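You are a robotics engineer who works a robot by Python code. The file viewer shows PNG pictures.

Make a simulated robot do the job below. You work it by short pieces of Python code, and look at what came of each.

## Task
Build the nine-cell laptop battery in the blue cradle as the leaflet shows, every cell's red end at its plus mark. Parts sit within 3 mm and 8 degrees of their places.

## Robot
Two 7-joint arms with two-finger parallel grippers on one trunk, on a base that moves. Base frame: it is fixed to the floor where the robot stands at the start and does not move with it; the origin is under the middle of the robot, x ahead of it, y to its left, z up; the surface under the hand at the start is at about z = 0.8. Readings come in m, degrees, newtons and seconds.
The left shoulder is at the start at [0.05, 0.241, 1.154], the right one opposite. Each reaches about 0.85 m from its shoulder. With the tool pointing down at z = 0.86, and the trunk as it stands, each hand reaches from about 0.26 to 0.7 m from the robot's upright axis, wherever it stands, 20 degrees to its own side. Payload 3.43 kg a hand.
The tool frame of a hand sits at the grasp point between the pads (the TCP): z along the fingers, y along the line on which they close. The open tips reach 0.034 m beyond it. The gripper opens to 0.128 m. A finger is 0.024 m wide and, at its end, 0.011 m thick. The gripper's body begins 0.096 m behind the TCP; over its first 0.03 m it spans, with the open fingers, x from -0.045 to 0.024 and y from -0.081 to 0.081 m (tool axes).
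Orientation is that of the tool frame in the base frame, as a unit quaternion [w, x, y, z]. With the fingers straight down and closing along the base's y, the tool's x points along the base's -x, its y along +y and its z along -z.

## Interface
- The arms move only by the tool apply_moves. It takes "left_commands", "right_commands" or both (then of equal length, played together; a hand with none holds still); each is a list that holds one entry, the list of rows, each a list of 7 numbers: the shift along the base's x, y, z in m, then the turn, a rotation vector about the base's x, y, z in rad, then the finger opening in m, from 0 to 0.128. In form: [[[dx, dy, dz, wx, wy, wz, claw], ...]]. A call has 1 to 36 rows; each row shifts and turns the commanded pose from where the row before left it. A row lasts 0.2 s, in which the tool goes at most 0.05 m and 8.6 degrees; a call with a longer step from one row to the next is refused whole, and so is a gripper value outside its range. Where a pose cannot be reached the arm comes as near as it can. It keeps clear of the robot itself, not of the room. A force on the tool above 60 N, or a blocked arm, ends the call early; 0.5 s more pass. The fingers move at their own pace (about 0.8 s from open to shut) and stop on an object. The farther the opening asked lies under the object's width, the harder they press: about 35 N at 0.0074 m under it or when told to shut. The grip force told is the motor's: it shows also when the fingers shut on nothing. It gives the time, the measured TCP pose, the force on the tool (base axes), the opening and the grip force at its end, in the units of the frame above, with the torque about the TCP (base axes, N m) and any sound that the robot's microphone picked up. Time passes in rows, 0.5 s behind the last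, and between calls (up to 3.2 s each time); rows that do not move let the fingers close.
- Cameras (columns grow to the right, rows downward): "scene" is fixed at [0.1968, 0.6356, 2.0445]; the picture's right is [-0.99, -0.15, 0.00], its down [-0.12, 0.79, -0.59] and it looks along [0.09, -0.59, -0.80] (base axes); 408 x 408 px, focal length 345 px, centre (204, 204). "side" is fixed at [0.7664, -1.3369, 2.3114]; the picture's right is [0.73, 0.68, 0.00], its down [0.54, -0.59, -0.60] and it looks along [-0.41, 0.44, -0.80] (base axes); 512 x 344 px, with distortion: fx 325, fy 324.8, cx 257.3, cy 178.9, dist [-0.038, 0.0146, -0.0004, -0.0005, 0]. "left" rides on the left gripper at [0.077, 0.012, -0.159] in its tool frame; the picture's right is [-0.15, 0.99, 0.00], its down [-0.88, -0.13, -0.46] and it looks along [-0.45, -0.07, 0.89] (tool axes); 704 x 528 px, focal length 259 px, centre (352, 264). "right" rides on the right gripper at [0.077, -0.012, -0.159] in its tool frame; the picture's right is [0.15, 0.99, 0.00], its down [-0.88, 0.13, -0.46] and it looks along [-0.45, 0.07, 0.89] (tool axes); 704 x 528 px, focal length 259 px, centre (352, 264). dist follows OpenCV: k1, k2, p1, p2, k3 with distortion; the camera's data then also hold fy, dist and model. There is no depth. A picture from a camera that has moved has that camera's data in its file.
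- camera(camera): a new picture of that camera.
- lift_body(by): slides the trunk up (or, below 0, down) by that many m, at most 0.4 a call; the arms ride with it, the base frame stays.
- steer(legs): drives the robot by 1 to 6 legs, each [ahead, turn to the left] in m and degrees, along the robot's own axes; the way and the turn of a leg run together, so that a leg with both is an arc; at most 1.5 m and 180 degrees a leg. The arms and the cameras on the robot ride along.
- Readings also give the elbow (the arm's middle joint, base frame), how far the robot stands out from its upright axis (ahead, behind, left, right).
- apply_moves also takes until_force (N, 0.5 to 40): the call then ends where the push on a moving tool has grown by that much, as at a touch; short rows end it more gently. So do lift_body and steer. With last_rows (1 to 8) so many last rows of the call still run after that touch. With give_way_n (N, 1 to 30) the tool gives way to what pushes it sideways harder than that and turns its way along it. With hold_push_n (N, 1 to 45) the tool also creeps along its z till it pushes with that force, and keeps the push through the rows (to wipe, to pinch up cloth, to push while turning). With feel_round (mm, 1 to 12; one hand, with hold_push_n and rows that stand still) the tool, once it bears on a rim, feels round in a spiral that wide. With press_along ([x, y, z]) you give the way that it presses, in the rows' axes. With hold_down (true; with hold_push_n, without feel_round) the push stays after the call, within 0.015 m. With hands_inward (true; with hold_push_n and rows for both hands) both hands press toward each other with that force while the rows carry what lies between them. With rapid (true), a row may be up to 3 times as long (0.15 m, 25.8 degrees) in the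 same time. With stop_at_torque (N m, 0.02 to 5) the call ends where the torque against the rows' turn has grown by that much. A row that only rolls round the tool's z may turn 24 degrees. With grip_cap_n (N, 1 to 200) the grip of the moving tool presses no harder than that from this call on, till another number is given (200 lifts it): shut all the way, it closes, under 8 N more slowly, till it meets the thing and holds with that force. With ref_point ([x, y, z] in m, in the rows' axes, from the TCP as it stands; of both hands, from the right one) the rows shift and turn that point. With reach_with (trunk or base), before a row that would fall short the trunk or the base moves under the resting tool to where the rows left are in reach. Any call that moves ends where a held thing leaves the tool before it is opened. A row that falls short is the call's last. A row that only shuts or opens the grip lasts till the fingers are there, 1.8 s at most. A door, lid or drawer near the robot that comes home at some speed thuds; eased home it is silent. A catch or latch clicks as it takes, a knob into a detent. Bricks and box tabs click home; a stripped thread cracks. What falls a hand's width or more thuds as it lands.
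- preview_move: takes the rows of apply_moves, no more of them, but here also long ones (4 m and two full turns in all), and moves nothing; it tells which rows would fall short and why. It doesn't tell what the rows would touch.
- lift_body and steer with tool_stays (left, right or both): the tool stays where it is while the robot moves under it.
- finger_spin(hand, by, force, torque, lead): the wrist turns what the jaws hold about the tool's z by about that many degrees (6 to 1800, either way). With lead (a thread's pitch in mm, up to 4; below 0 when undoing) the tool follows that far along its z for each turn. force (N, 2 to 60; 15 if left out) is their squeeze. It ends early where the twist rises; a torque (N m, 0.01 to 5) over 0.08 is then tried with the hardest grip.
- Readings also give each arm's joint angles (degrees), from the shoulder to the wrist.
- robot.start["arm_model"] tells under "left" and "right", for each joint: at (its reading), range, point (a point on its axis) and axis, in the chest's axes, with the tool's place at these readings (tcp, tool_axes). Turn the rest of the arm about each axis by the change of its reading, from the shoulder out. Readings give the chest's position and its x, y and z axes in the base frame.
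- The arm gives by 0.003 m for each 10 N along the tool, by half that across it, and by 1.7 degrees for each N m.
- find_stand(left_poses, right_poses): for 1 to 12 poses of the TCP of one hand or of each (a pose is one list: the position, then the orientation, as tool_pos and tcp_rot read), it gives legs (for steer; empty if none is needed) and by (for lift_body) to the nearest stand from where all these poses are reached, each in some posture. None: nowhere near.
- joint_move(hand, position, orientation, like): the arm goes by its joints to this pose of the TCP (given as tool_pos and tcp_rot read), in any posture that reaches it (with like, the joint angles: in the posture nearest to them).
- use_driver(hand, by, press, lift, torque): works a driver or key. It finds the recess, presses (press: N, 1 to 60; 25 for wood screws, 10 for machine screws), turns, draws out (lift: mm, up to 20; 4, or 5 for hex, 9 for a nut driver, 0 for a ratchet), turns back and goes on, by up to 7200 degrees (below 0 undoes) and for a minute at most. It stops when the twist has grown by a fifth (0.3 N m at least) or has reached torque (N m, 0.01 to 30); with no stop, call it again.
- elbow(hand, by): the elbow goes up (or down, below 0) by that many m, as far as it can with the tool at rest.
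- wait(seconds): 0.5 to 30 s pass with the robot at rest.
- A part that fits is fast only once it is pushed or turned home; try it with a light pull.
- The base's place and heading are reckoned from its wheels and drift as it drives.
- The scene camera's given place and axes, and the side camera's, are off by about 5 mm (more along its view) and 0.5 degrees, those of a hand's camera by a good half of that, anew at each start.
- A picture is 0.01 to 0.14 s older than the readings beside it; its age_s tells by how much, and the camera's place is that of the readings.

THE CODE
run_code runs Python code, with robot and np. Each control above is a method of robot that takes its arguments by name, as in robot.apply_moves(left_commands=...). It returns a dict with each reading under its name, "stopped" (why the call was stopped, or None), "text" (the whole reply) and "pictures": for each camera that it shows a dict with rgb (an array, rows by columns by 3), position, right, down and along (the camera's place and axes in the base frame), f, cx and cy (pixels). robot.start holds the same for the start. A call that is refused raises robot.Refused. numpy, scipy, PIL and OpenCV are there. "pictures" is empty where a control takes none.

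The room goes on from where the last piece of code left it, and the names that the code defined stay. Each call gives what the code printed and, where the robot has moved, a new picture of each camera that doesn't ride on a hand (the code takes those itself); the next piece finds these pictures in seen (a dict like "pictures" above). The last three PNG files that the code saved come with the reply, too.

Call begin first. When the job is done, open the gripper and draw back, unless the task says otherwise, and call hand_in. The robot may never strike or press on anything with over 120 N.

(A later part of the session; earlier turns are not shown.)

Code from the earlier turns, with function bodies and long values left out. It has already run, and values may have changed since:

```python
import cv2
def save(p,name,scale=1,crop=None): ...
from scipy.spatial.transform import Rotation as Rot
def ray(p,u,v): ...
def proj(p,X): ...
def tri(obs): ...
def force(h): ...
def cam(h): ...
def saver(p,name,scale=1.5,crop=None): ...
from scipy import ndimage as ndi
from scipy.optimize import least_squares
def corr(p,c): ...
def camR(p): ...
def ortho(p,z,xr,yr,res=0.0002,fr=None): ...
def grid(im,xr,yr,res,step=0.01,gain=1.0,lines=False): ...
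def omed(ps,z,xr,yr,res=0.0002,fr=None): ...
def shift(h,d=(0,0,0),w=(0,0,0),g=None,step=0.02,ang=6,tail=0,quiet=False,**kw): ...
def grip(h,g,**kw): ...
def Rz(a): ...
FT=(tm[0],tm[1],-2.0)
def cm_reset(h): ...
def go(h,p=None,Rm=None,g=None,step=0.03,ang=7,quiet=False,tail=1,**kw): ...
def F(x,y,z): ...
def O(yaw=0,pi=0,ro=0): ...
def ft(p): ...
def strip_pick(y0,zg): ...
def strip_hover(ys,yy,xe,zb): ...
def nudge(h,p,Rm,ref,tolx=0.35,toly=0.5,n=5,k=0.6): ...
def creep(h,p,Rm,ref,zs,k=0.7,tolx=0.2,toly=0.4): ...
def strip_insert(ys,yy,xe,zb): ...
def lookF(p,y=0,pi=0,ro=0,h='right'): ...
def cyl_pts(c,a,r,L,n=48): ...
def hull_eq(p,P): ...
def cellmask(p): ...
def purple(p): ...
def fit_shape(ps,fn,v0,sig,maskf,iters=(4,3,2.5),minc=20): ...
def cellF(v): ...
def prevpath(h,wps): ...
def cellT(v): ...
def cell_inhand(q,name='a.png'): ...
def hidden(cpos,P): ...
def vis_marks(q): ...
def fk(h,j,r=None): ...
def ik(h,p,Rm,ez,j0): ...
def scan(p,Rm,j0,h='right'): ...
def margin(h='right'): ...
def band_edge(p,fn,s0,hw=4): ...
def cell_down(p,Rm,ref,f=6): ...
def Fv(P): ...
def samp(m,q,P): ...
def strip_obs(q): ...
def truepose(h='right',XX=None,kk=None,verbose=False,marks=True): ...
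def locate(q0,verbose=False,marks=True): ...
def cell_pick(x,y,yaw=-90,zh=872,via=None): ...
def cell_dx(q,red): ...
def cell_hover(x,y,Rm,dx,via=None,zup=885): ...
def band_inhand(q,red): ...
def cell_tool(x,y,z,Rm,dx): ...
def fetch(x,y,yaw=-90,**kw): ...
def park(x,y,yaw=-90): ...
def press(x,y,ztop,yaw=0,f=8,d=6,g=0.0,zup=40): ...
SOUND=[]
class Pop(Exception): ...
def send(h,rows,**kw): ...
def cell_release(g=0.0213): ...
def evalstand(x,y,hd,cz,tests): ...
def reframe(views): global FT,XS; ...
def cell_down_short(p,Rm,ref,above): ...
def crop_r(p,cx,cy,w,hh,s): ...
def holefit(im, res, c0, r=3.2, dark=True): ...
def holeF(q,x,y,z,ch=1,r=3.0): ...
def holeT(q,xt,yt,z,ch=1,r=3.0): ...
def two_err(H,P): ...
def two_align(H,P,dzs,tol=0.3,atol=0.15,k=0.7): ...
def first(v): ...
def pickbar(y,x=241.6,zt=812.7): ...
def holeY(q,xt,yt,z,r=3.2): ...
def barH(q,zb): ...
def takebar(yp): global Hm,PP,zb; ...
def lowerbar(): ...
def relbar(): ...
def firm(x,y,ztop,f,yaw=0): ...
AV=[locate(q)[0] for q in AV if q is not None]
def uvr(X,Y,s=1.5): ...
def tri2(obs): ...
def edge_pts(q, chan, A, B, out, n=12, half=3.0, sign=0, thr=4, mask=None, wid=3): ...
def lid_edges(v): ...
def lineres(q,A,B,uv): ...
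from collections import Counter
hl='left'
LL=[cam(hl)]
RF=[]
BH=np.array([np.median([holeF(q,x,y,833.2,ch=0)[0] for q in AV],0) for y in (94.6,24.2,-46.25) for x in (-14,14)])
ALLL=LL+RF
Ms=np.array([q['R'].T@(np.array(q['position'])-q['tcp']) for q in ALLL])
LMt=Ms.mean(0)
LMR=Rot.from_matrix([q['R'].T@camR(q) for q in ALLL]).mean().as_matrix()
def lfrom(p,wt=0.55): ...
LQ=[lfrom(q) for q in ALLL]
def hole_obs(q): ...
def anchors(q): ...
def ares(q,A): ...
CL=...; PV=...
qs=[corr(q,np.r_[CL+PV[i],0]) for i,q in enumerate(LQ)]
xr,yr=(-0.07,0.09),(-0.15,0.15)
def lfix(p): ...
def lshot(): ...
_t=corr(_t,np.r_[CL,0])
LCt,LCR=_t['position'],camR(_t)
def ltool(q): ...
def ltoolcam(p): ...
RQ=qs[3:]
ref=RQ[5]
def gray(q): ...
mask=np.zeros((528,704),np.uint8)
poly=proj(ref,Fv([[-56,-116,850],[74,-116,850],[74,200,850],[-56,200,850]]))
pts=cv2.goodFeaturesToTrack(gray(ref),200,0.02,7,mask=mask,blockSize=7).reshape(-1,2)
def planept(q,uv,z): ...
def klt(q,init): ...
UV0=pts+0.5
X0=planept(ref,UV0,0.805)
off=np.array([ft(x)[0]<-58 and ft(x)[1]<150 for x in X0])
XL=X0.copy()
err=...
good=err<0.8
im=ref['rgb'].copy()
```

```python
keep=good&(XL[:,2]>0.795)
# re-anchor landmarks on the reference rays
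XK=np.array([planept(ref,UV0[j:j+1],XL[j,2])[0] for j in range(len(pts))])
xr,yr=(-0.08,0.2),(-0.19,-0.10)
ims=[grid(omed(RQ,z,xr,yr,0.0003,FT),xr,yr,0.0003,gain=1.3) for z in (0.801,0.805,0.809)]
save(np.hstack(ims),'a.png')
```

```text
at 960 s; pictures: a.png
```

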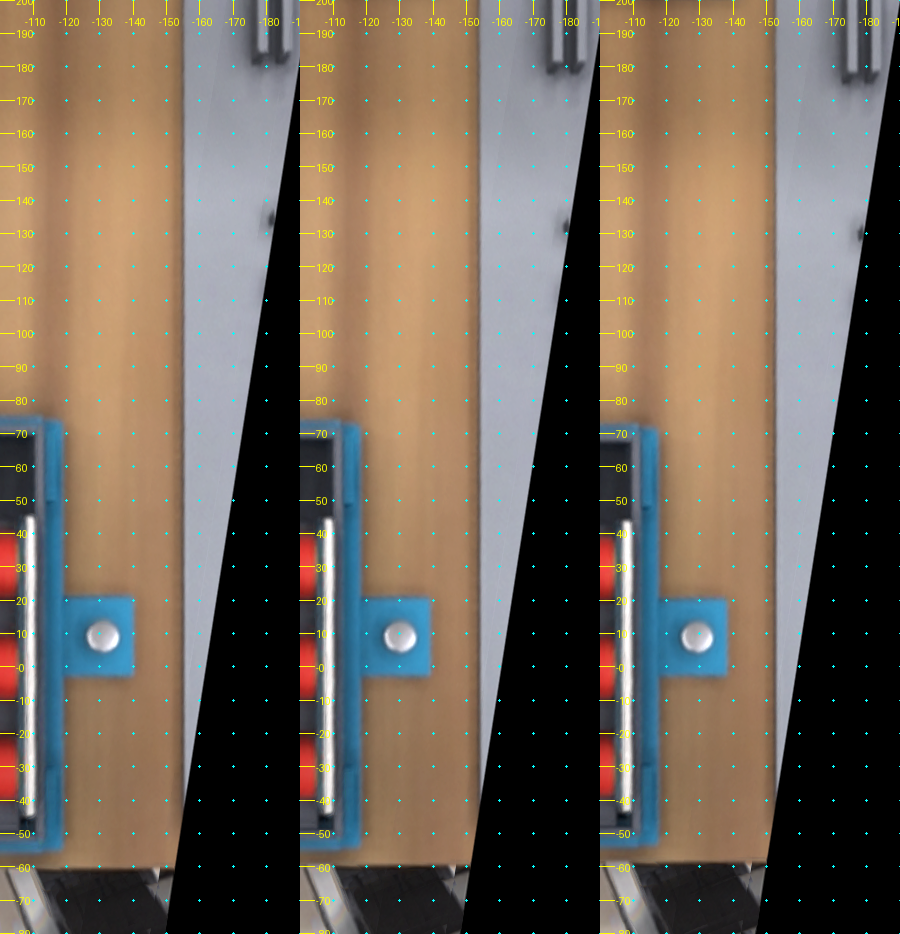

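```python
LN={'mat':[[0,-154.6,802],[165,-154.6,802],[0,-1,0],1,10],'tabF':[[21,-127,805],[21,-137,805],[1,0,0],-1,3],'tabN':[[-2.8,-127,805],[-2.8,-137,805],[-1,0,0],-1,3],
    'tabE':[[0,-139.3,805],[18,-139.3,805],[0,-1,0],-1,4],'tbl':[[-60,-128,801],[-60,-143,801],[-1,0,0],1,3]}
def line_obs(q):
    a=q['rgb'].astype(float); br=(a[...,2]-a[...,0])/(a.sum(2)+30)*300; o=[]
    for k,(A,B,out,sg,n) in LN.items():
        for t,uv in edge_pts(q,br,A,B,out,n=n,half=2.5,sign=sg,thr=4,wid=2): o.append((k,uv))
    return o
for it in range(2):
    for k in LN:
        ds=[]
        for q in RQ[4:]:
            for kk,uv in line_obs(q):
                if kk==k: P=ft(planept(q,[uv],LN[k][0][2]/1000)[0]); ds.append(P)
        ds=np.array(ds); A,B,out=[np.array(v,float) for v in LN[k][:3]]; t=(ds-A)@(B-A)/np.linalg.norm(B-A)**2; e=(ds-A-t[:,None]*(B-A))@out
        co=np.polyfit(t,e,1) if k=='mat' else [0,e.mean()]
        LN[k][0]=list(A+out*co[1]); LN[k][1]=list(B+out*(co[0]+co[1]))
        if it: print(k,np.round(LN[k][0],2),np.round(LN[k][1],2),len(e),np.round(e.std(),2))
def lloc(q0,verbose=False):
    q=q0
    for it in range(2):
        uv,ok=klt(q,proj(q,XK)); ok&=keep&(np.linalg.norm(uv-proj(q,XK),axis=1)<3); lo=line_obs(q)
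        def res(v):
            c_=corr(q0,np.r_[v,0])
            return np.r_[v[:3]/0.0005,v[3:]/0.0008,((proj(c_,XK[ok])-uv[ok])/0.3).ravel(),[lineres(c_,LN[k][0],LN[k][1],u)/0.15 for k,u in lo]]
        s=least_squares(res,np.zeros(6),x_scale=0.001,loss='soft_l1',f_scale=1.2); q=corr(q0,np.r_[s.x,0])
    if verbose: print('lloc',ok.sum(),len(lo),np.round(s.x*1000,2),'rms %.2f'%np.std(s.fun[6:]))
    return q
for i in range(7):
    q=lloc(lfix(RF[i]),True); T=[np.array([0,0,0.04]),np.array([0.11,0,0.04]),np.array([-0.11,0,0.04])]
    a,Ra=ltool(q); b,Rb=ltool(RQ[i]); print('   ',[np.round(ft(a+Ra@t)-ft(b+Rb@t),2) for t in T])
```

```text
mat [   0.   -154.53  802.  ] [ 165.   -154.51  802.  ] 30 0.05
tabF [  20.8 -127.   805. ] [  20.8 -137.   805. ] 9 0.05
tabN [  -3. -127.  805.] [  -3. -137.  805.] 9 0.06
tabE [   0.  -139.2  805. ] [  18.  -139.2  805. ] 12 0.07
tbl [ -61.67 -128.    801.  ] [ -61.67 -143.    801.  ] 9 0.34
lloc 32 23 [ 0.59 -0.39 -0.24  1.33 -0.9  -1.16] rms 0.86
    [array([-0.23,  0.03, -0.13]), array([-0.2 ,  0.03, -0.05]), array([-0.28,  0.04, -0.21])]
lloc 28 6 [ 0.64  0.06 -0.5   0.82 -0.14  0.12] rms 0.67
    [array([-0.04,  0.11,  0.11]), array([-0.06,  0.11,  0.16]), array([-0.03,  0.11,  0.07])]
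lloc 32 23 [ 0.23  0.22  0.36  0.02 -0.18 -0.18] rms 1.54
    [array([ 0.15, -0.01, -0.3 ]), array([ 0.18, -0.01, -0.25]), array([ 0.14, -0.01, -0.36])]
lloc 32 23 [ 0.38 -1.38  0.57  1.39 -1.01  0.71] rms 1.17
    [array([-0.09,  0.  , -0.42]), array([-0.19,  0.  , -0.35]), array([ 0.01,  0.  , -0.51])]
lloc 33 23 [ 0.45  0.3   0.46  0.53 -0.3  -0.12] rms 0.64
    [array([-0.06,  0.04, -0.18]), array([-0.05,  0.04, -0.08]), array([-0.06,  0.04, -0.29])]
lloc 33 23 [-0.18  0.14  0.26 -0.25 -0.45 -0.08] rms 0.31
    [array([ 0.03,  0.04, -0.08]), array([ 0.02,  0.04, -0.07]), array([ 0.05,  0.04, -0.09])]
lloc 31 23 [-0.11  0.23 -0.62 -0.15 -0.89 -0.65] rms 1.11
    [array([-0.02,  0.02,  0.17]), array([0.02, 0.02, 0.18]), array([-0.04,  0.02,  0.15])]
at 960 s; pictures: none, as the robot has not moved
```

```python
LN.pop('tbl')
def lloc2(q0):
    q=q0
    for it in range(2):
        A=anchors(q); s=least_squares(lambda v:np.r_[v[:3]/0.0005,v[3:]/0.0008,ares(corr(q0,np.r_[v,0]),A)],np.zeros(6),x_scale=0.001,loss='soft_l1',f_scale=1.5); q=corr(q0,np.r_[s.x,0])
    return q
go(hl,F(40,110,925),O(45),quiet=True); go(hl,F(68.8,209.7,900),O(0),g=0.034,tail=3,quiet=True); grip(hl,0.034)
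go(hl,F(68.8,209.7,868),O(0),step=0.01,tail=2); margin(hl)
q=lloc2(lshot()); pt,Rt=ltool(q); print('tips',ft(pt+Rt@[0,0,0.0336]))
saver(q,'a.png',1.5)
xr,yr=(-0.06,0.2),(0.13,0.29)
save(grid(ortho(q,0.8177,xr,yr,0.0003,FT),xr,yr,0.0003,step=0.01,gain=1.3),'b.png')
```

```text
l t 965.0 FT [ 69.5 208.  899.7] ypr [-1.9 -0.2  0.1] F [0.1, -0.1, -0.2] M [0.01, 0.01, 0.01] w 0.034 gf 0.0 
l t 966.3 FT [ 69.6 210.6 868.3] ypr [-1.9 -0.2  0.1] F [-0.7, 0.5, 0.5] M [0.02, 0.02, 0.02] w 0.034 gf 0.0 
 joints [  81.4   35.8  -88.5   93.1  -97.3   86.7 -144.9] margin 27 at j7 elbow [0.3259, 0.4965, 1.1227]
tips [ 70.34 209.34 834.83]
at 966 s; pictures: scene, side, a.png, b.png
```

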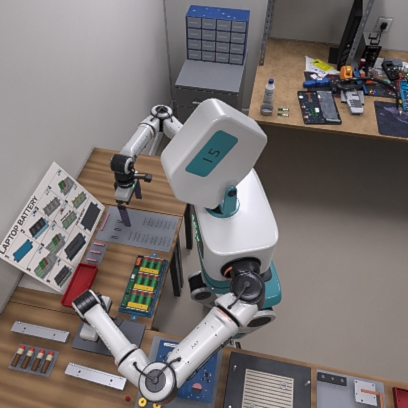

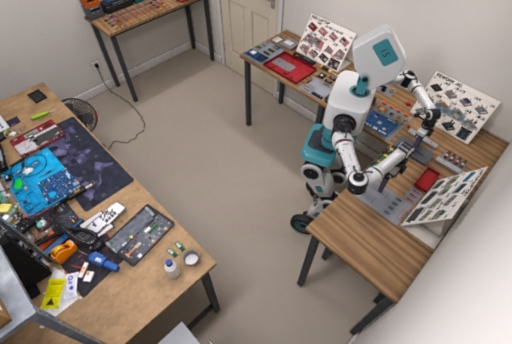

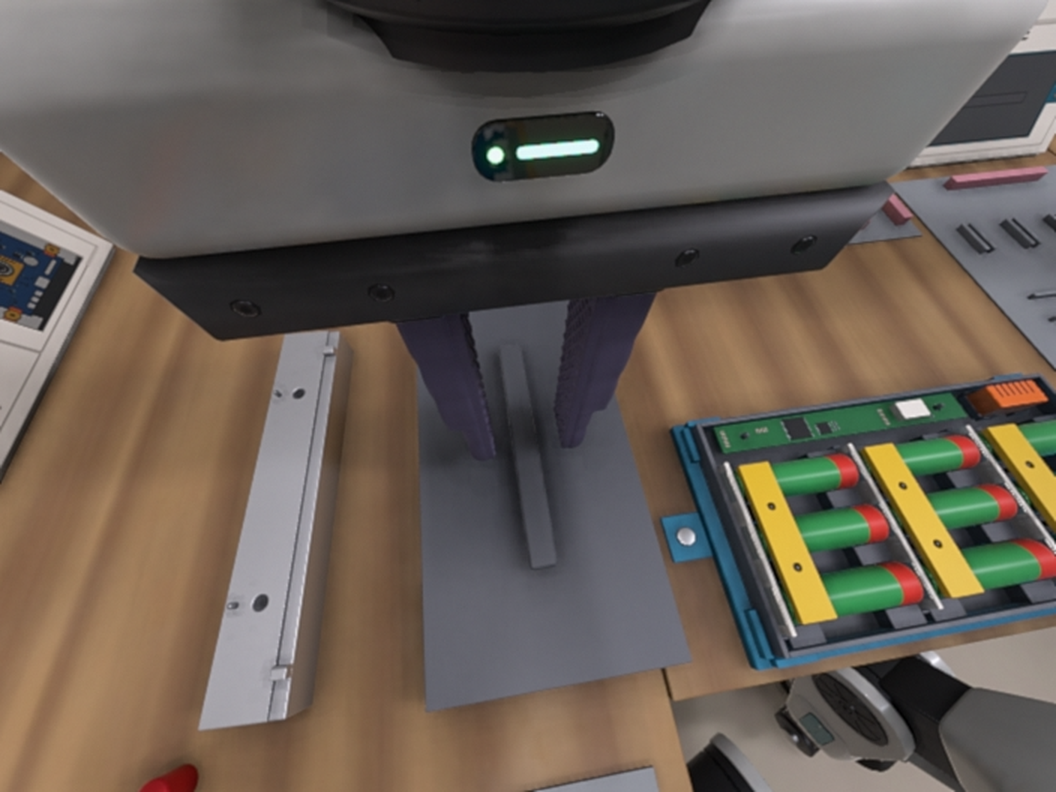

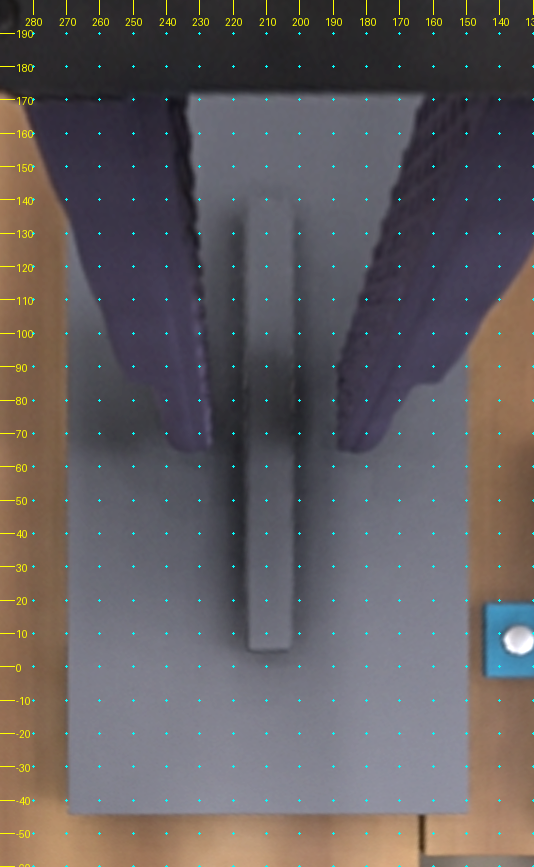

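```python
shift(hl,Rz(FT[2])@np.array([-1.3,0.2,-12])/1000,step=0.004,tail=2,blend=0)
q=lloc2(lshot()); pt,Rt=ltool(q); tip=ft(pt+Rt@[0,0,0.0336]); print('tips',tip)
shift(hl,Rz(FT[2])@np.array([0,(209.6-tip[1])*0.6,819.0-tip[2]])/1000,step=0.001,tail=2,blend=0,until_force=4)
q=lloc2(lshot()); pt,Rt=ltool(q); tip=ft(pt+Rt@[0,0,0.0336]); print('tips',tip)
grip(hl,0.0,grip_cap_n=32)
QG=lloc2(lshot()); pt,Rt=ltool(QG); print('tips',ft(pt+Rt@[0,0,0.0336]))
saver(QG,'a.png',1.5)
save(grid(ortho(QG,0.8177,xr,yr,0.0003,FT),xr,yr,0.0003,step=0.01,gain=1.3),'b.png')
```

```text
l t 967.6 FT [ 68.5 209.8 856. ] ypr [-1.9 -0.1  0.1] F [0.3, 0.2, -0.4] M [0.0, -0.02, -0.01] w 0.034 gf 0.1 
tips [ 68.99 209.07 822.34]
l t 969.0 FT [ 68.3 209.8 852.1] ypr [-1.9 -0.2  0.1] F [-1.0, -0.8, 0.9] M [0.01, 0.01, 0.0] w 0.034 gf 0.1 
tips [ 69.32 209.33 818.95]
l t 970.2 FT [ 68.3 209.7 852.1] ypr [-1.9 -0.2  0.1] F [0.8, -1.1, 1.0] M [-0.04, 0.0, 0.02] w 0.0131 gf 35.4 
tips [ 69.29 209.27 819.01]
at 970 s; pictures: scene, side, a.png, b.png
```

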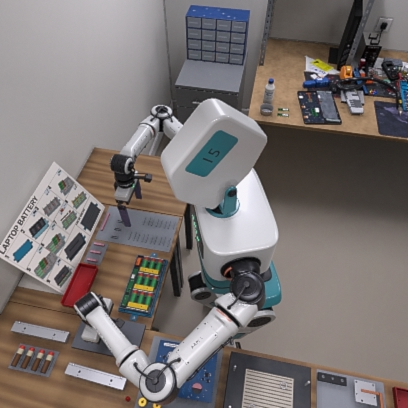

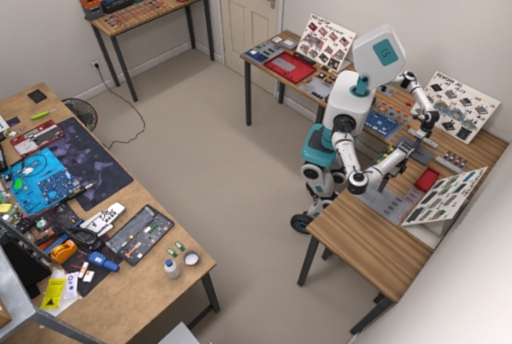

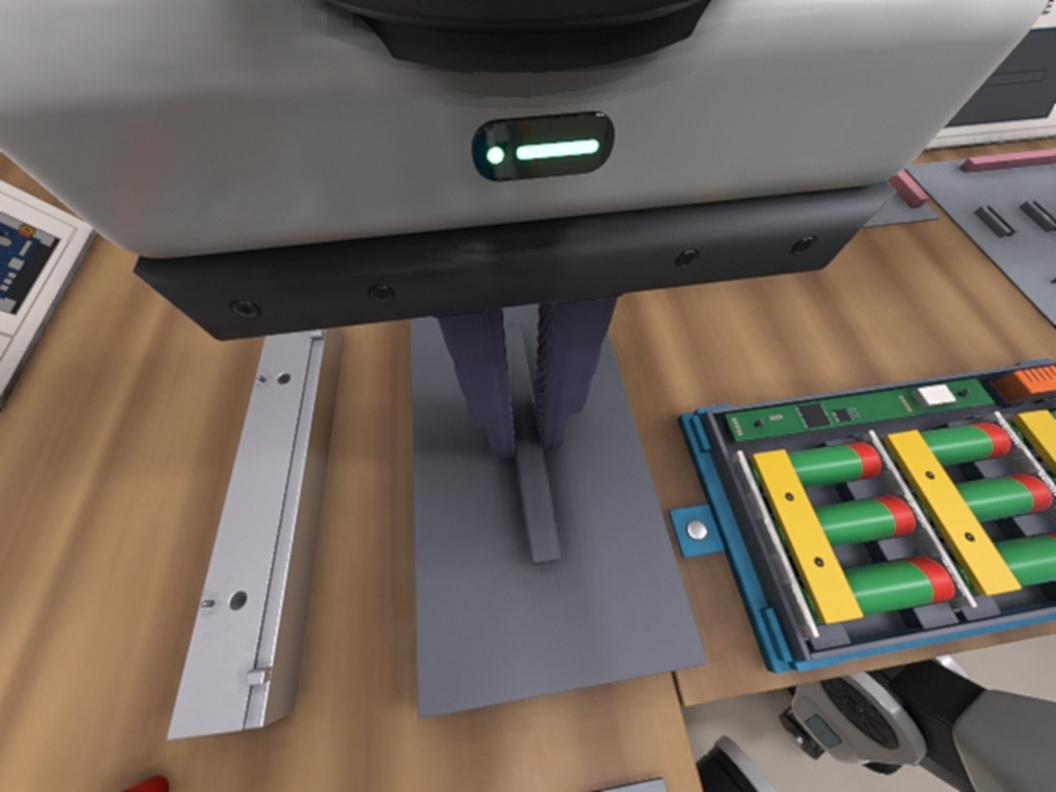

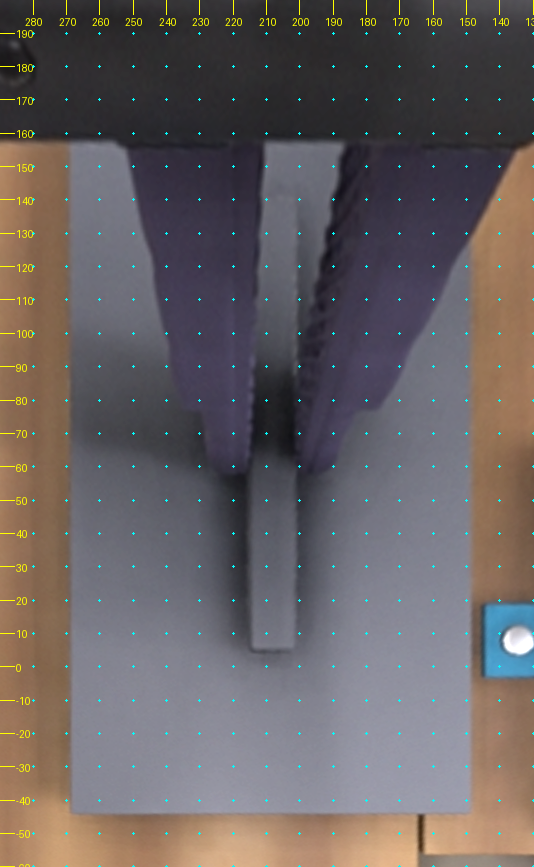

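```python
VP,VR=F(0,0,850),O(0)
def virt(p):
    q=dict(p); q['position']=VP+VR@LCt; q['right'],q['down'],q['along']=(VR@LCR).T; return q
LW,LLn=120.1,226.0
def lidm(v):
    R=Rot.from_rotvec(np.radians(v[3:6])).as_matrix(); c=np.array(v[:3])
    P=lambda x,y:c+R@np.array([x,y,0.])
    return {'L':(P(-110,LW/2),P(80,LW/2),[0,1,0]),'R':(P(-110,-LW/2),P(50,-LW/2),[0,-1,0]),'N':(P(-LLn/2,-57),P(-LLn/2,57),[-1,0,0])}
def lidfit(p,v0,sig=(2,2,0.5,0.3,0.3,1),verbose=True):
    q=virt(p); a=q['rgb'].astype(float); br=(a[...,2]-a[...,0])/(a.sum(2)+30)*300; v=np.array(v0,float)
    for it in range(2):
        E=lidm(v); ob=[(k,uv) for k,(A,B,o) in E.items() for t,uv in edge_pts(q,br,A,B,o,n=14,half=2.5,sign=-1,thr=5)]
        def res(x):
            E=lidm(x); return np.r_[(x-v0)/np.array(sig),[lineres(q,E[k][0],E[k][1],uv)/0.2 for k,uv in ob]]
        s=least_squares(res,v,loss='soft_l1'); v=s.x
    if verbose: print('lid',np.round(v,2),dict(Counter(k for k,_ in ob)),'rms px %.2f'%(np.std(s.fun[6:])*0.2))
    return v
pt,Rt=ltool(QG)
def tovirt(P): return ft(VP+VR@(Rt.T@(Fv(P)-pt)))
c0=tovirt([68.8,209.2,817.7]); w0=Rot.from_matrix(Rz(-FT[2])@VR@Rt.T@Rz(FT[2])).as_rotvec(degrees=True); v0=np.r_[c0,w0]; print(np.round(v0,2))
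vT=lidfit(QG,v0,(2,2,0.4,0.08,0.08,1)); lidfit(QG,v0,(2,2,5,2,2,1))
shift(hl,[0,0,0.01],step=0.003,tail=1); shift(hl,[0,0,0.045],step=0.012,tail=2)
q=lshot(); v1=lidfit(q,vT,(2,2,0.4,0.3,0.3,1)); lidfit(q,vT,(2,2,5,2,2,1)); saver(q,'a.png',1.5)
```

```text
[ -0.5   -0.07 815.09  -0.07   0.2   -0.11]
lid [ -0.51  -0.42 815.86  -0.07   0.19  -0.05] {'L': 14, 'R': 14, 'N': 14} rms px 0.13
lid [ -0.52  -0.45 815.94   0.04   0.13  -0.05] {'L': 14, 'R': 14, 'N': 14} rms px 0.13
l t 971.5 FT [ 67.6 210.2 861.8] ypr [-1.9 -0.2  0.1] F [0.5, 0.9, -1.0] M [0.02, 0.02, -0.01] w 0.0131 gf 34.9 
l t 972.8 FT [ 69.  209.8 908.5] ypr [-1.9 -0.1  0.1] F [0.4, 0.3, -1.0] M [-0.01, -0.02, -0.04] w 0.0131 gf 34.5 
lid [ -0.32  -0.43 815.83  -0.19   0.32  -0.04] {'L': 14, 'R': 12, 'N': 14} rms px 0.16
lid [ -0.32  -0.37 815.79  -0.37   0.34  -0.03] {'L': 14, 'R': 12, 'N': 14} rms px 0.16
at 973 s; pictures: scene, side, a.png
```

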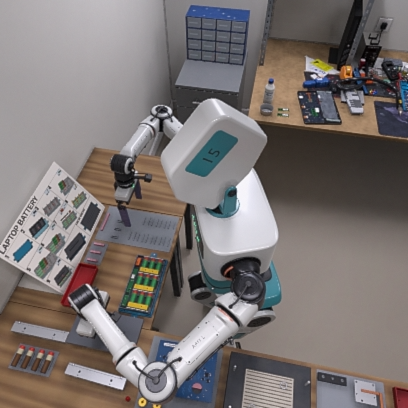

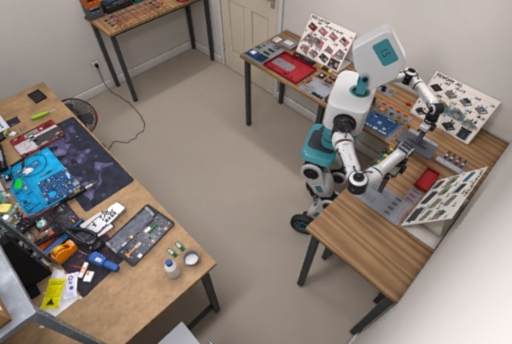

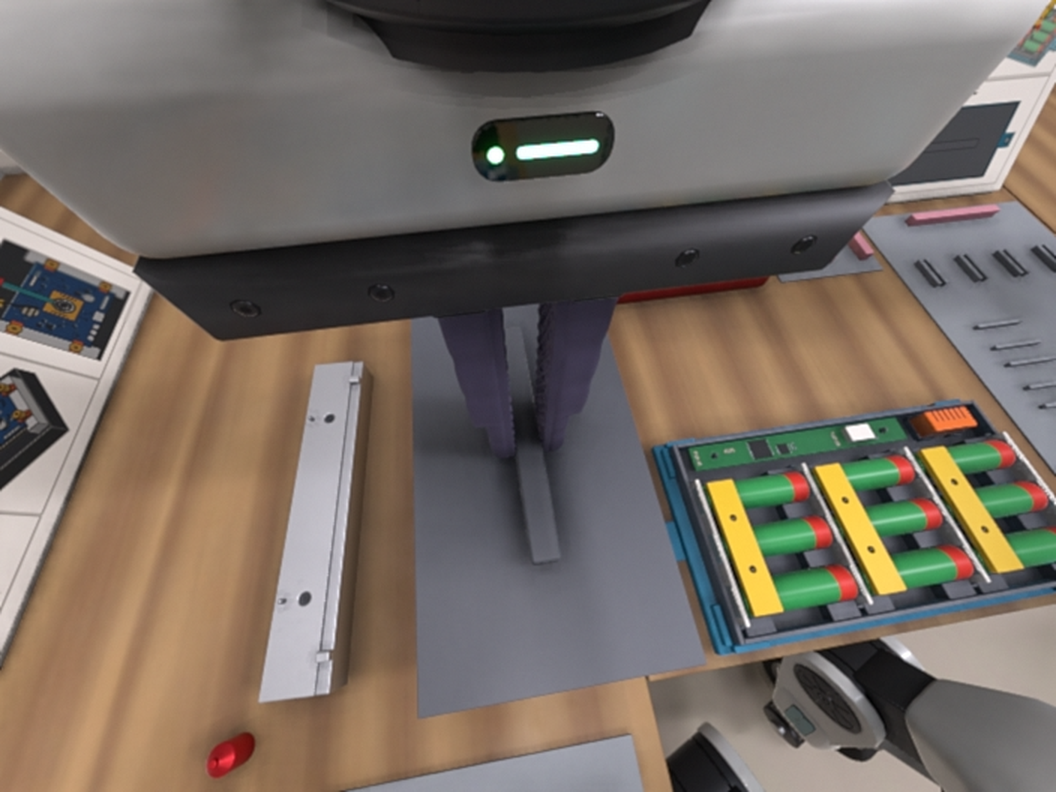

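```python
go(hl,F(60,190,925),O(8),quiet=True,step=0.02,ang=5,tail=0); go(hl,F(35,100,925),O(48),quiet=True,step=0.02,ang=5,tail=0); go(hl,F(9.2,0,915),O(90),step=0.02,ang=5,tail=2); margin(hl)
def lidworld(q,v):
    pt,Rt=ltool(q); T=lambda P: ft(pt+Rt@(VR.T@(Fv(P)-VP)))
    R=Rot.from_rotvec(np.radians(v[3:6])).as_matrix(); c=np.array(v[:3])
    cb=T(c+R@[0,0,-17.]); ex=T(c+R@[100,0,0.])-T(c); ez=T(c+R@[0,0,100.])-T(c)
    yaw=np.degrees(np.arctan2(-ex[0],ex[1])); return cb,yaw,np.degrees([-ez[1]/100,ez[0]/100])
def lstate(verbose=True):
    q=lloc(lshot(),verbose); v=lidfit(q,v1,(1,1,0.3,0.2,0.2,0.5),verbose); cb,yaw,tilt=lidworld(q,v)
    print(' lid bottom centre',np.round(cb,2),'yaw %.2f'%yaw,'tilt xy',np.round(tilt,2),'F',force(hl)); return q,cb,yaw,tilt
q,cb,yaw,tilt=lstate(); saver(q,'a.png',1.5)
```

```text
l t 978.5 FT [ 10.2   0.1 915.8] ypr [88.2 -0.1 -0.1] F [-0.4, 0.7, -0.6] M [0.02, 0.02, -0.02] w 0.0131 gf 35.9 
 joints [ 85.3  13.6 -87.4 108.  -94.   92.8 -18. ] margin 22 at j6 elbow [0.4042, 0.4069, 1.1364]
lloc 30 20 [ 0.66 -0.7   0.37  1.69 -0.2   1.2 ] rms 0.93
lid [ -0.72  -0.03 815.88  -0.24  -0.32   0.05] {'L': 13, 'R': 14, 'N': 11} rms px 0.16
 lid bottom centre [  9.02  -0.85 863.64] yaw 0.19 tilt xy [ 0.22 -0.23] F [-0.4  0.7 -0.6]
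at 978 s; pictures: scene, side, a.png
```

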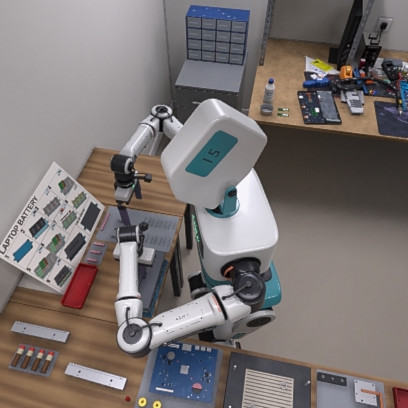

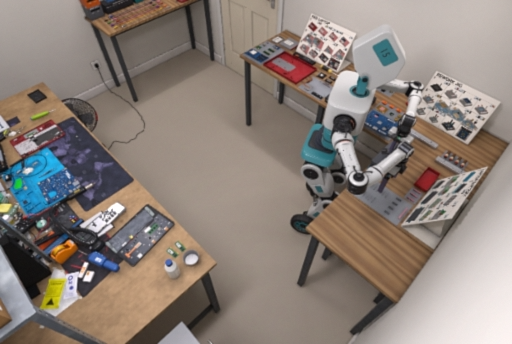

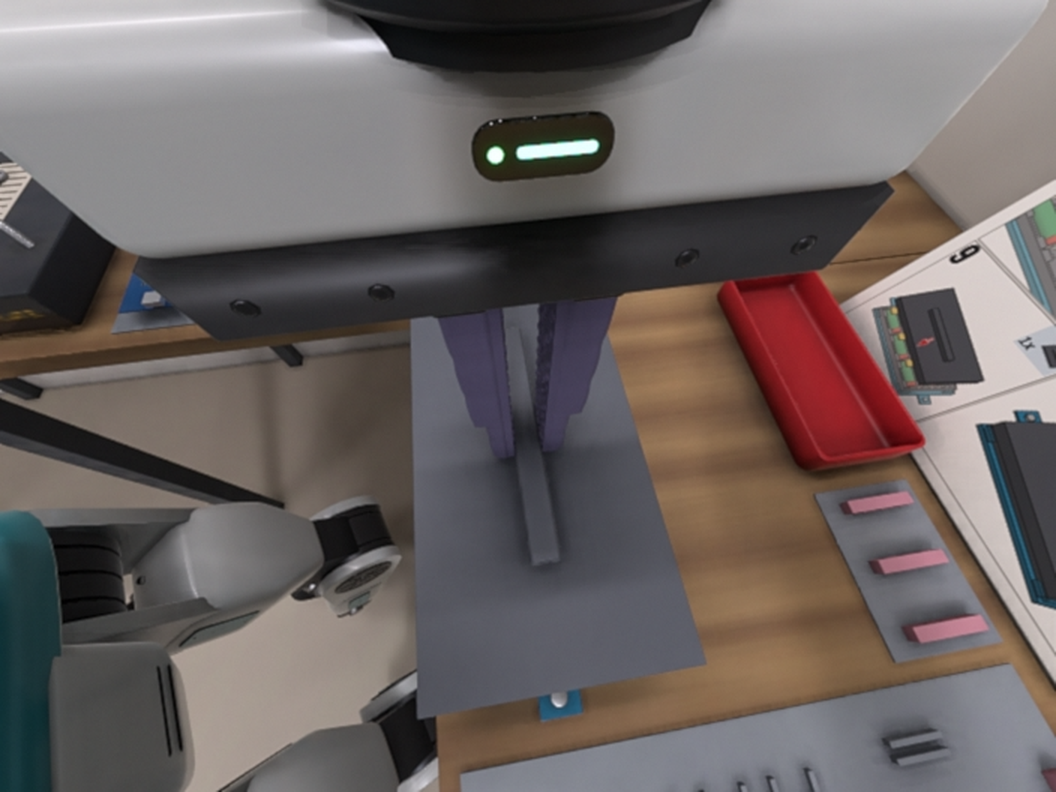

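```python
vH=(vT+v1)/2; vH[2]=815.5
def lstate(verbose=False):
    q=lloc(lshot(),verbose); v=lidfit(q,vH,(1,1,0.3,0.1,0.1,0.5),verbose); cb,yaw,tilt=lidworld(q,vH); cb2,yaw2,t2=lidworld(q,v)
    print(' bottom',np.round(cb,2),'yaw %.2f'%yaw,'tilt',np.round(tilt,2),'| live',np.round(cb2,2),'%.2f'%yaw2,'F',force(hl)); return q,(cb+cb2)/2,(yaw+yaw2)/2,tilt
TGT=np.array([9.15,0.0])
def lalign(zs,tol=0.25):
    for z in list(zs)+[None]:
        q,cb,yaw,tilt=lstate()
        if z is None: return q
        e=TGT-cb[:2]; dz=z-cb[2] if z else 0
        if not z and np.abs(e).max()<tol and abs(yaw)<0.13: return q
        d=np.r_[np.where(np.abs(e)>0.2,e*np.where(np.abs(e)>1.2,0.9,0.65),0),dz]
        w=np.radians(np.r_[np.where(np.abs(tilt)>0.3,-tilt*0.6,0),-yaw*0.7 if abs(yaw)>0.1 else 0]); w=Rz(FT[2])@w
        r=shift(hl,Rz(FT[2])@d/1000-np.cross(w,[0,0,-0.051]),w,tail=2,quiet=True,blend=0,step=0.004,**({'until_force':4} if z and z<840 else {}))
        if r['stopped']: return lstate()[0]
q=lalign([850,840,833,828,825.5,0,0,0]); saver(q,'a.png',1.5)
```

```text
bottom [  9.37  -0.72 863.25] yaw 0.09 tilt [-0.36 -0.13] | live [  9.01  -0.85 863.53] 0.17 F [-0.4  0.7 -0.6]
 bottom [  9.31  -0.05 849.96] yaw 0.13 tilt [-0.38 -0.21] | live [  8.98  -0.22 850.19] 0.21 F [0.2 0.1 0.2]
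 bottom [  9.9    0.65 840.4 ] yaw -0.38 tilt [ 0.13 -0.08] | live [  9.57   0.46 840.71] -0.30 F [ 0.7 -0.7 -0.9]
 bottom [  8.96  -0.25 832.8 ] yaw 0.11 tilt [0.09 0.02] | live [  8.65  -0.47 833.14] 0.19 F [ 0.3  0.2 -1.2]
 bottom [  9.12  -0.37 827.1 ] yaw 0.10 tilt [ 0.14 -0.03] | live [  8.83  -0.6  827.51] 0.17 F [ 0.   0.  -1.5]
 bottom [  9.18   0.23 825.86] yaw -0.37 tilt [ 0.17 -0.05] | live [  8.89   0.   826.24] -0.29 F [ 0.4  0.7 -0.6]
 bottom [  9.27   0.33 825.74] yaw 0.13 tilt [ 0.18 -0.05] | live [  8.99   0.09 826.13] 0.18 F [-0.1 -0.6 -0.7]
 bottom [  9.16   0.29 825.77] yaw 0.11 tilt [ 0.15 -0.01] | live [  8.86   0.07 826.21] 0.17 F [-0.8  1.2 -0.5]
 bottom [  9.19   0.27 825.73] yaw 0.12 tilt [ 0.17 -0.04] | live [  8.91   0.04 826.14] 0.18 F [ 0.6  0.  -0.9]
at 986 s; pictures: scene, side, a.png
```

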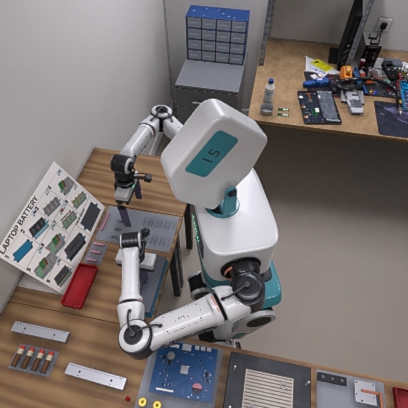

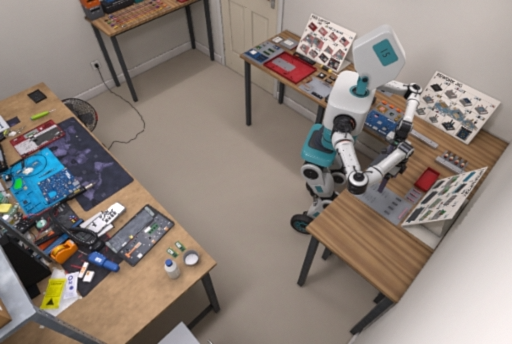

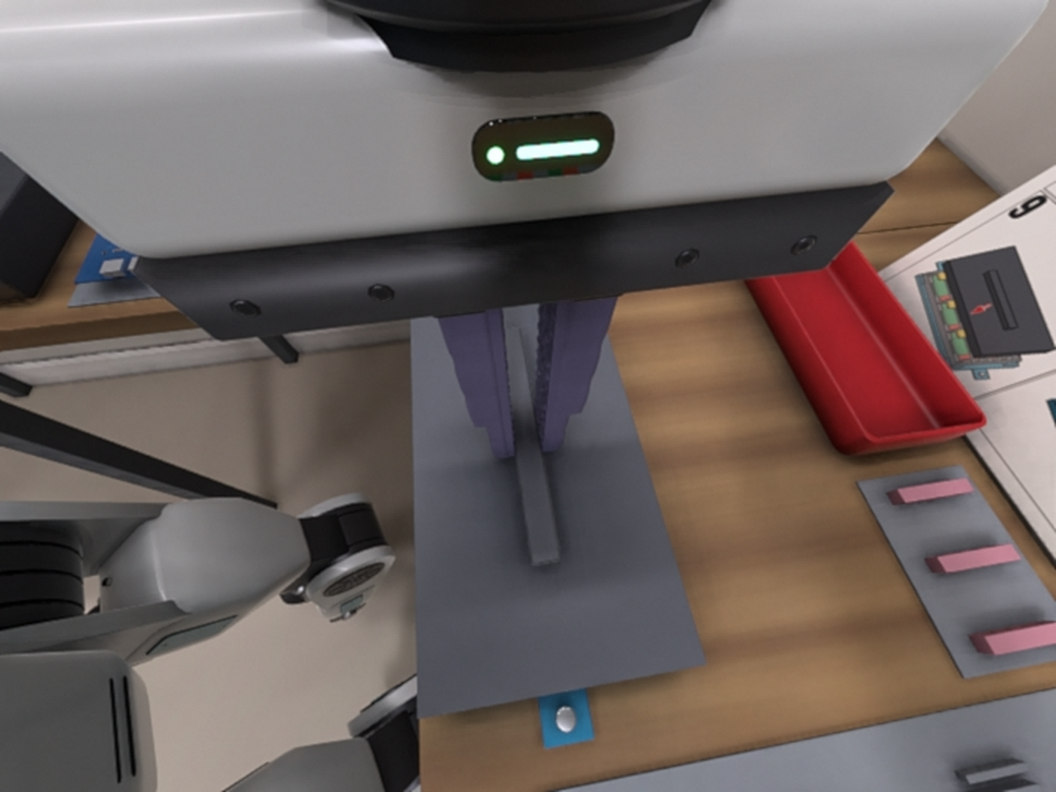

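```python
for i in range(5):
    r=shift(hl,[0,0,-0.0025],step=0.0005,tail=1,blend=0,until_force=5); q,cb,yaw,tilt=lstate()
    if r['stopped'] or force(hl)[2]>3: break
print(SOUND[-1:]); saver(q,'a.png',1.5)
```

```text
l t 987.3 FT [  9.2   0.4 874. ] ypr [88.2 -0.5  0. ] F [0.4, 0.0, -1.2] M [-0.01, 0.03, 0.04] w 0.0131 gf 34.7 
 bottom [  9.47   0.34 822.54] yaw 0.15 tilt [ 0.18 -0.1 ] | live [  9.22   0.08 822.94] 0.23 F [ 0.4  0.  -1.2]
l t 988.9 FT [  8.9  -0.3 873.1] ypr [87.9 -0.4  0.1] F [-1.4, -1.2, -0.5] M [-0.03, 0.05, 0.08] w 0.0131 gf 35.3 
 bottom [  9.06   0.24 820.05] yaw -0.10 tilt [0.15 0.02] | live [  8.93  -0.08 820.13] -0.14 F [-1.4 -1.2 -0.5]
l t 990.2 FT [  8.6   1.1 870.9] ypr [87.7 -0.3  0. ] F [0.2, 1.0, 2.5] M [-0.17, 0.06, 0.1] w 0.0131 gf 34.8 
   >> heard: snap
 bottom [  8.93   0.05 819.29] yaw -0.18 tilt [-0.05 -0.07] | live [  8.87  -0.27 819.21] -0.19 F [0.2 1.  2.5]
l t 991.6 FT [  8.6   1.1 870.9] ypr [87.7 -0.3  0. ] F [-0.7, 0.3, 7.6] M [-0.14, 0.06, 0.06] w 0.0131 gf 35.0 
 bottom [  8.94   0.06 819.25] yaw -0.19 tilt [-0.05 -0.09] | live [  8.89  -0.27 819.15] -0.20 F [-0.7  0.3  7.6]
[(990.2, 'heard: snap')]
at 992 s; pictures: scene, side, a.png
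```

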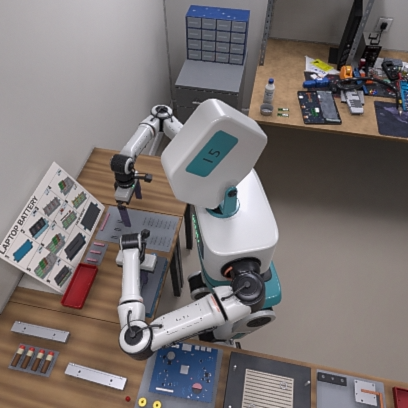

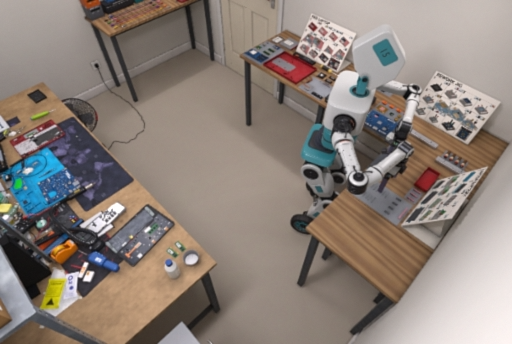

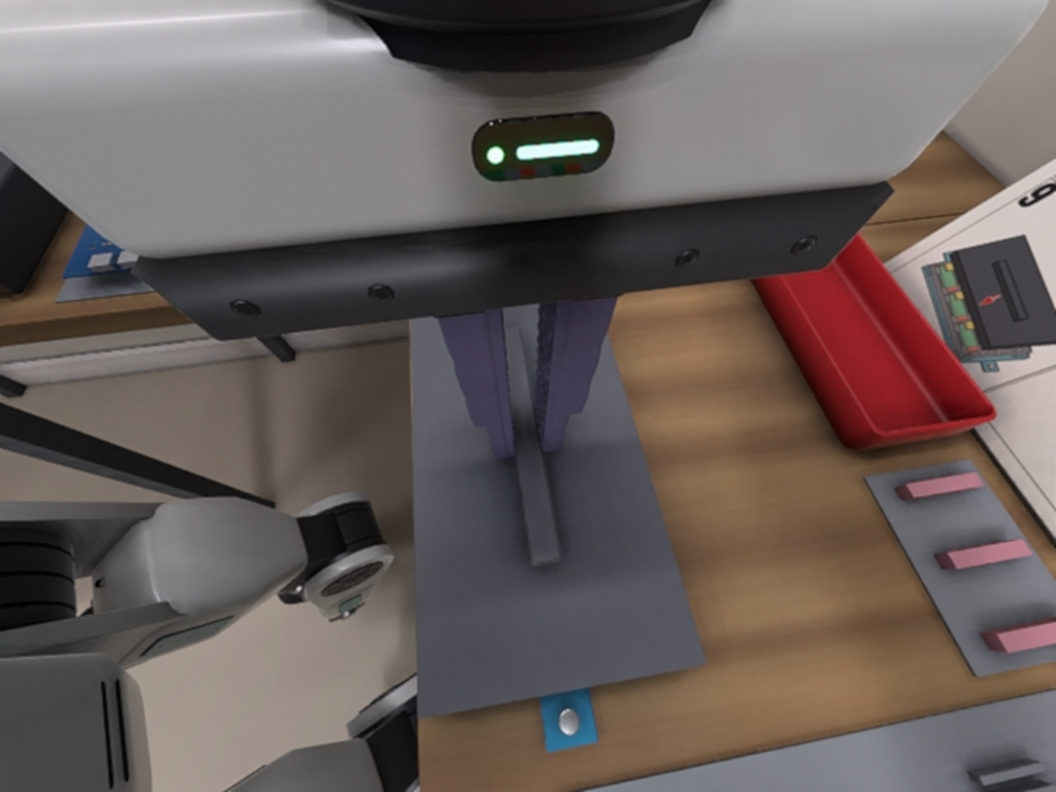

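```python
shift(hl,[0,0,0.0015],step=0.0008,tail=2,blend=0)
grip(hl,0.035)
shift(hl,[0,0,0.02],step=0.005,tail=1); cm_reset(hl)
go(hl,F(9.2,20,935),O(90),g=0.128,tail=4)
q=lshot(); saver(q,'a.png',1.5)
go(hl,F(20,140,980),O(50),quiet=True,tail=0); go(hl,F(-20,250,1020),O(15),tail=2); margin(hl); print(SOUND[-2:])
```

```text
l t 992.5 FT [  8.6   1.1 870.9] ypr [87.7 -0.3  0. ] F [-1.1, 2.0, 4.7] M [-0.18, 0.07, 0.09] w 0.0131 gf 35.3 
l t 994.1 FT [  8.6   1.1 871. ] ypr [87.7 -0.3  0. ] F [0.2, 0.0, 0.9] M [-0.01, 0.05, 0.0] w 0.0352 gf 0.1 
l t 995.4 FT [  9.3   0.7 888.8] ypr [87.7 -0.3  0. ] F [0.2, 0.6, 0.2] M [0.01, 0.0, -0.01] w 0.0352 gf 0.1 
l t 996.9 FT [  8.3  19.2 935.5] ypr [88.2  0.1 -0.1] F [0.8, 0.0, -0.5] M [0.01, -0.02, 0.01] w 0.1276 gf 0.1 
l t 1000.2 FT [ -20.8  249.4 1019.7] ypr [13.2 -0.2  0.1] F [0.0, 0.6, -0.8] M [0.01, -0.01, 0.02] w 0.1276 gf 0.0 
 joints [  91.8   52.   -74.5  110.1  -83.1  105.5 -128. ] margin 10 at j6 elbow [0.2502, 0.5382, 1.1715]
[(796.1, 'heard: snap'), (990.2, 'heard: snap')]
at 1000 s; pictures: scene, side, a.png
```

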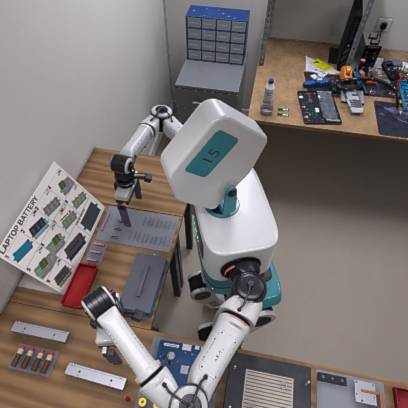

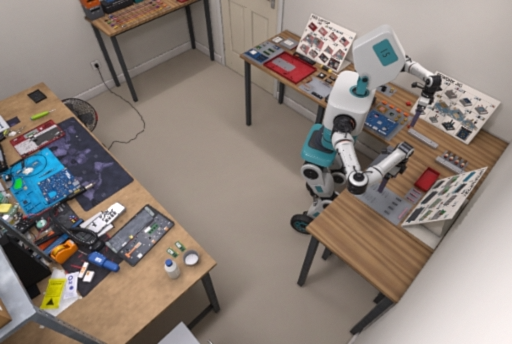

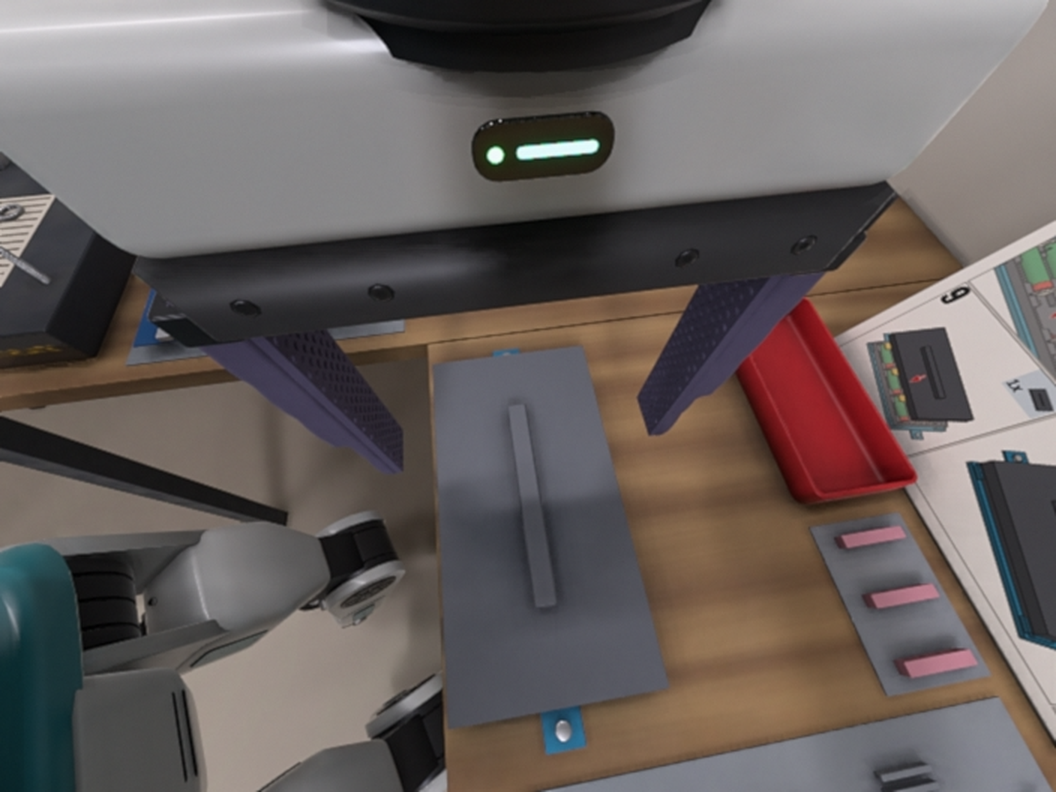

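```python
h='right'
FV=[lookF(p,0,pi,ro) for p,pi,ro in [((80,-150,930),0,20),((90,-20,950),0,0),((110,60,950),0,0),((-10,0,930),0,0)]]
FV=[q for q in FV if q is not None]; print(len(FV))
def fe(v):
    R=Rot.from_rotvec(np.radians(v[3:6])).as_matrix(); c=np.array(v[:3]); P=lambda x,y:c+R@np.array([x,y,0.])
    return {'F':(P(60.08,-110),P(60.08,110),[1,0,0]),'N':(P(-60.08,-110),P(-60.08,110),[-1,0,0]),'L':(P(-57,113),P(57,113),[0,1,0]),'R':(P(-57,-113),P(57,-113),[0,-1,0])}
v=np.array([9.2,0,836.2,0,0,0.])
for it in range(2):
    ob=[]
    for i,q in enumerate(FV):
        a=q['rgb'].astype(float); br=(a[...,2]-a[...,0])/(a.sum(2)+30)*300; cp=ft(q['position'])
        mk=ndi.binary_dilation(((a[...,2]-a[...,1])>14)&((a[...,0]-a[...,1])>1.5),iterations=2).astype(float); mk[320:]=1
        for k,(A,B,o) in fe(v).items():
            if (k=='N' and cp[0]<-45) or (k=='R' and cp[1]<-100): continue
            ob+=[(i,k,uv) for t,uv in edge_pts(q,br,A,B,o,n=12,sign=-1,thr=5,mask=mk)]
    s=least_squares(lambda x:np.array([lineres(FV[i],fe(x)[k][0],fe(x)[k][1],uv) for i,k,uv in ob])/0.3,v,loss='soft_l1'); v=s.x
print(np.round(v,2),Counter(k for i,k,u in ob),np.std(s.fun)*0.3)
saver(FV[0],'a.png',1.5); saver(FV[1],'b.png',1.5); saver(FV[-1],'c.png',1.5)
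```

```text
4
[  8.95   0.69 836.26  -0.61   0.7   -0.21] Counter({'F': 48, 'L': 35, 'N': 27, 'R': 21}) 0.5190844827285774
at 1006 s; pictures: scene, side, a.png, b.png, c.png
```

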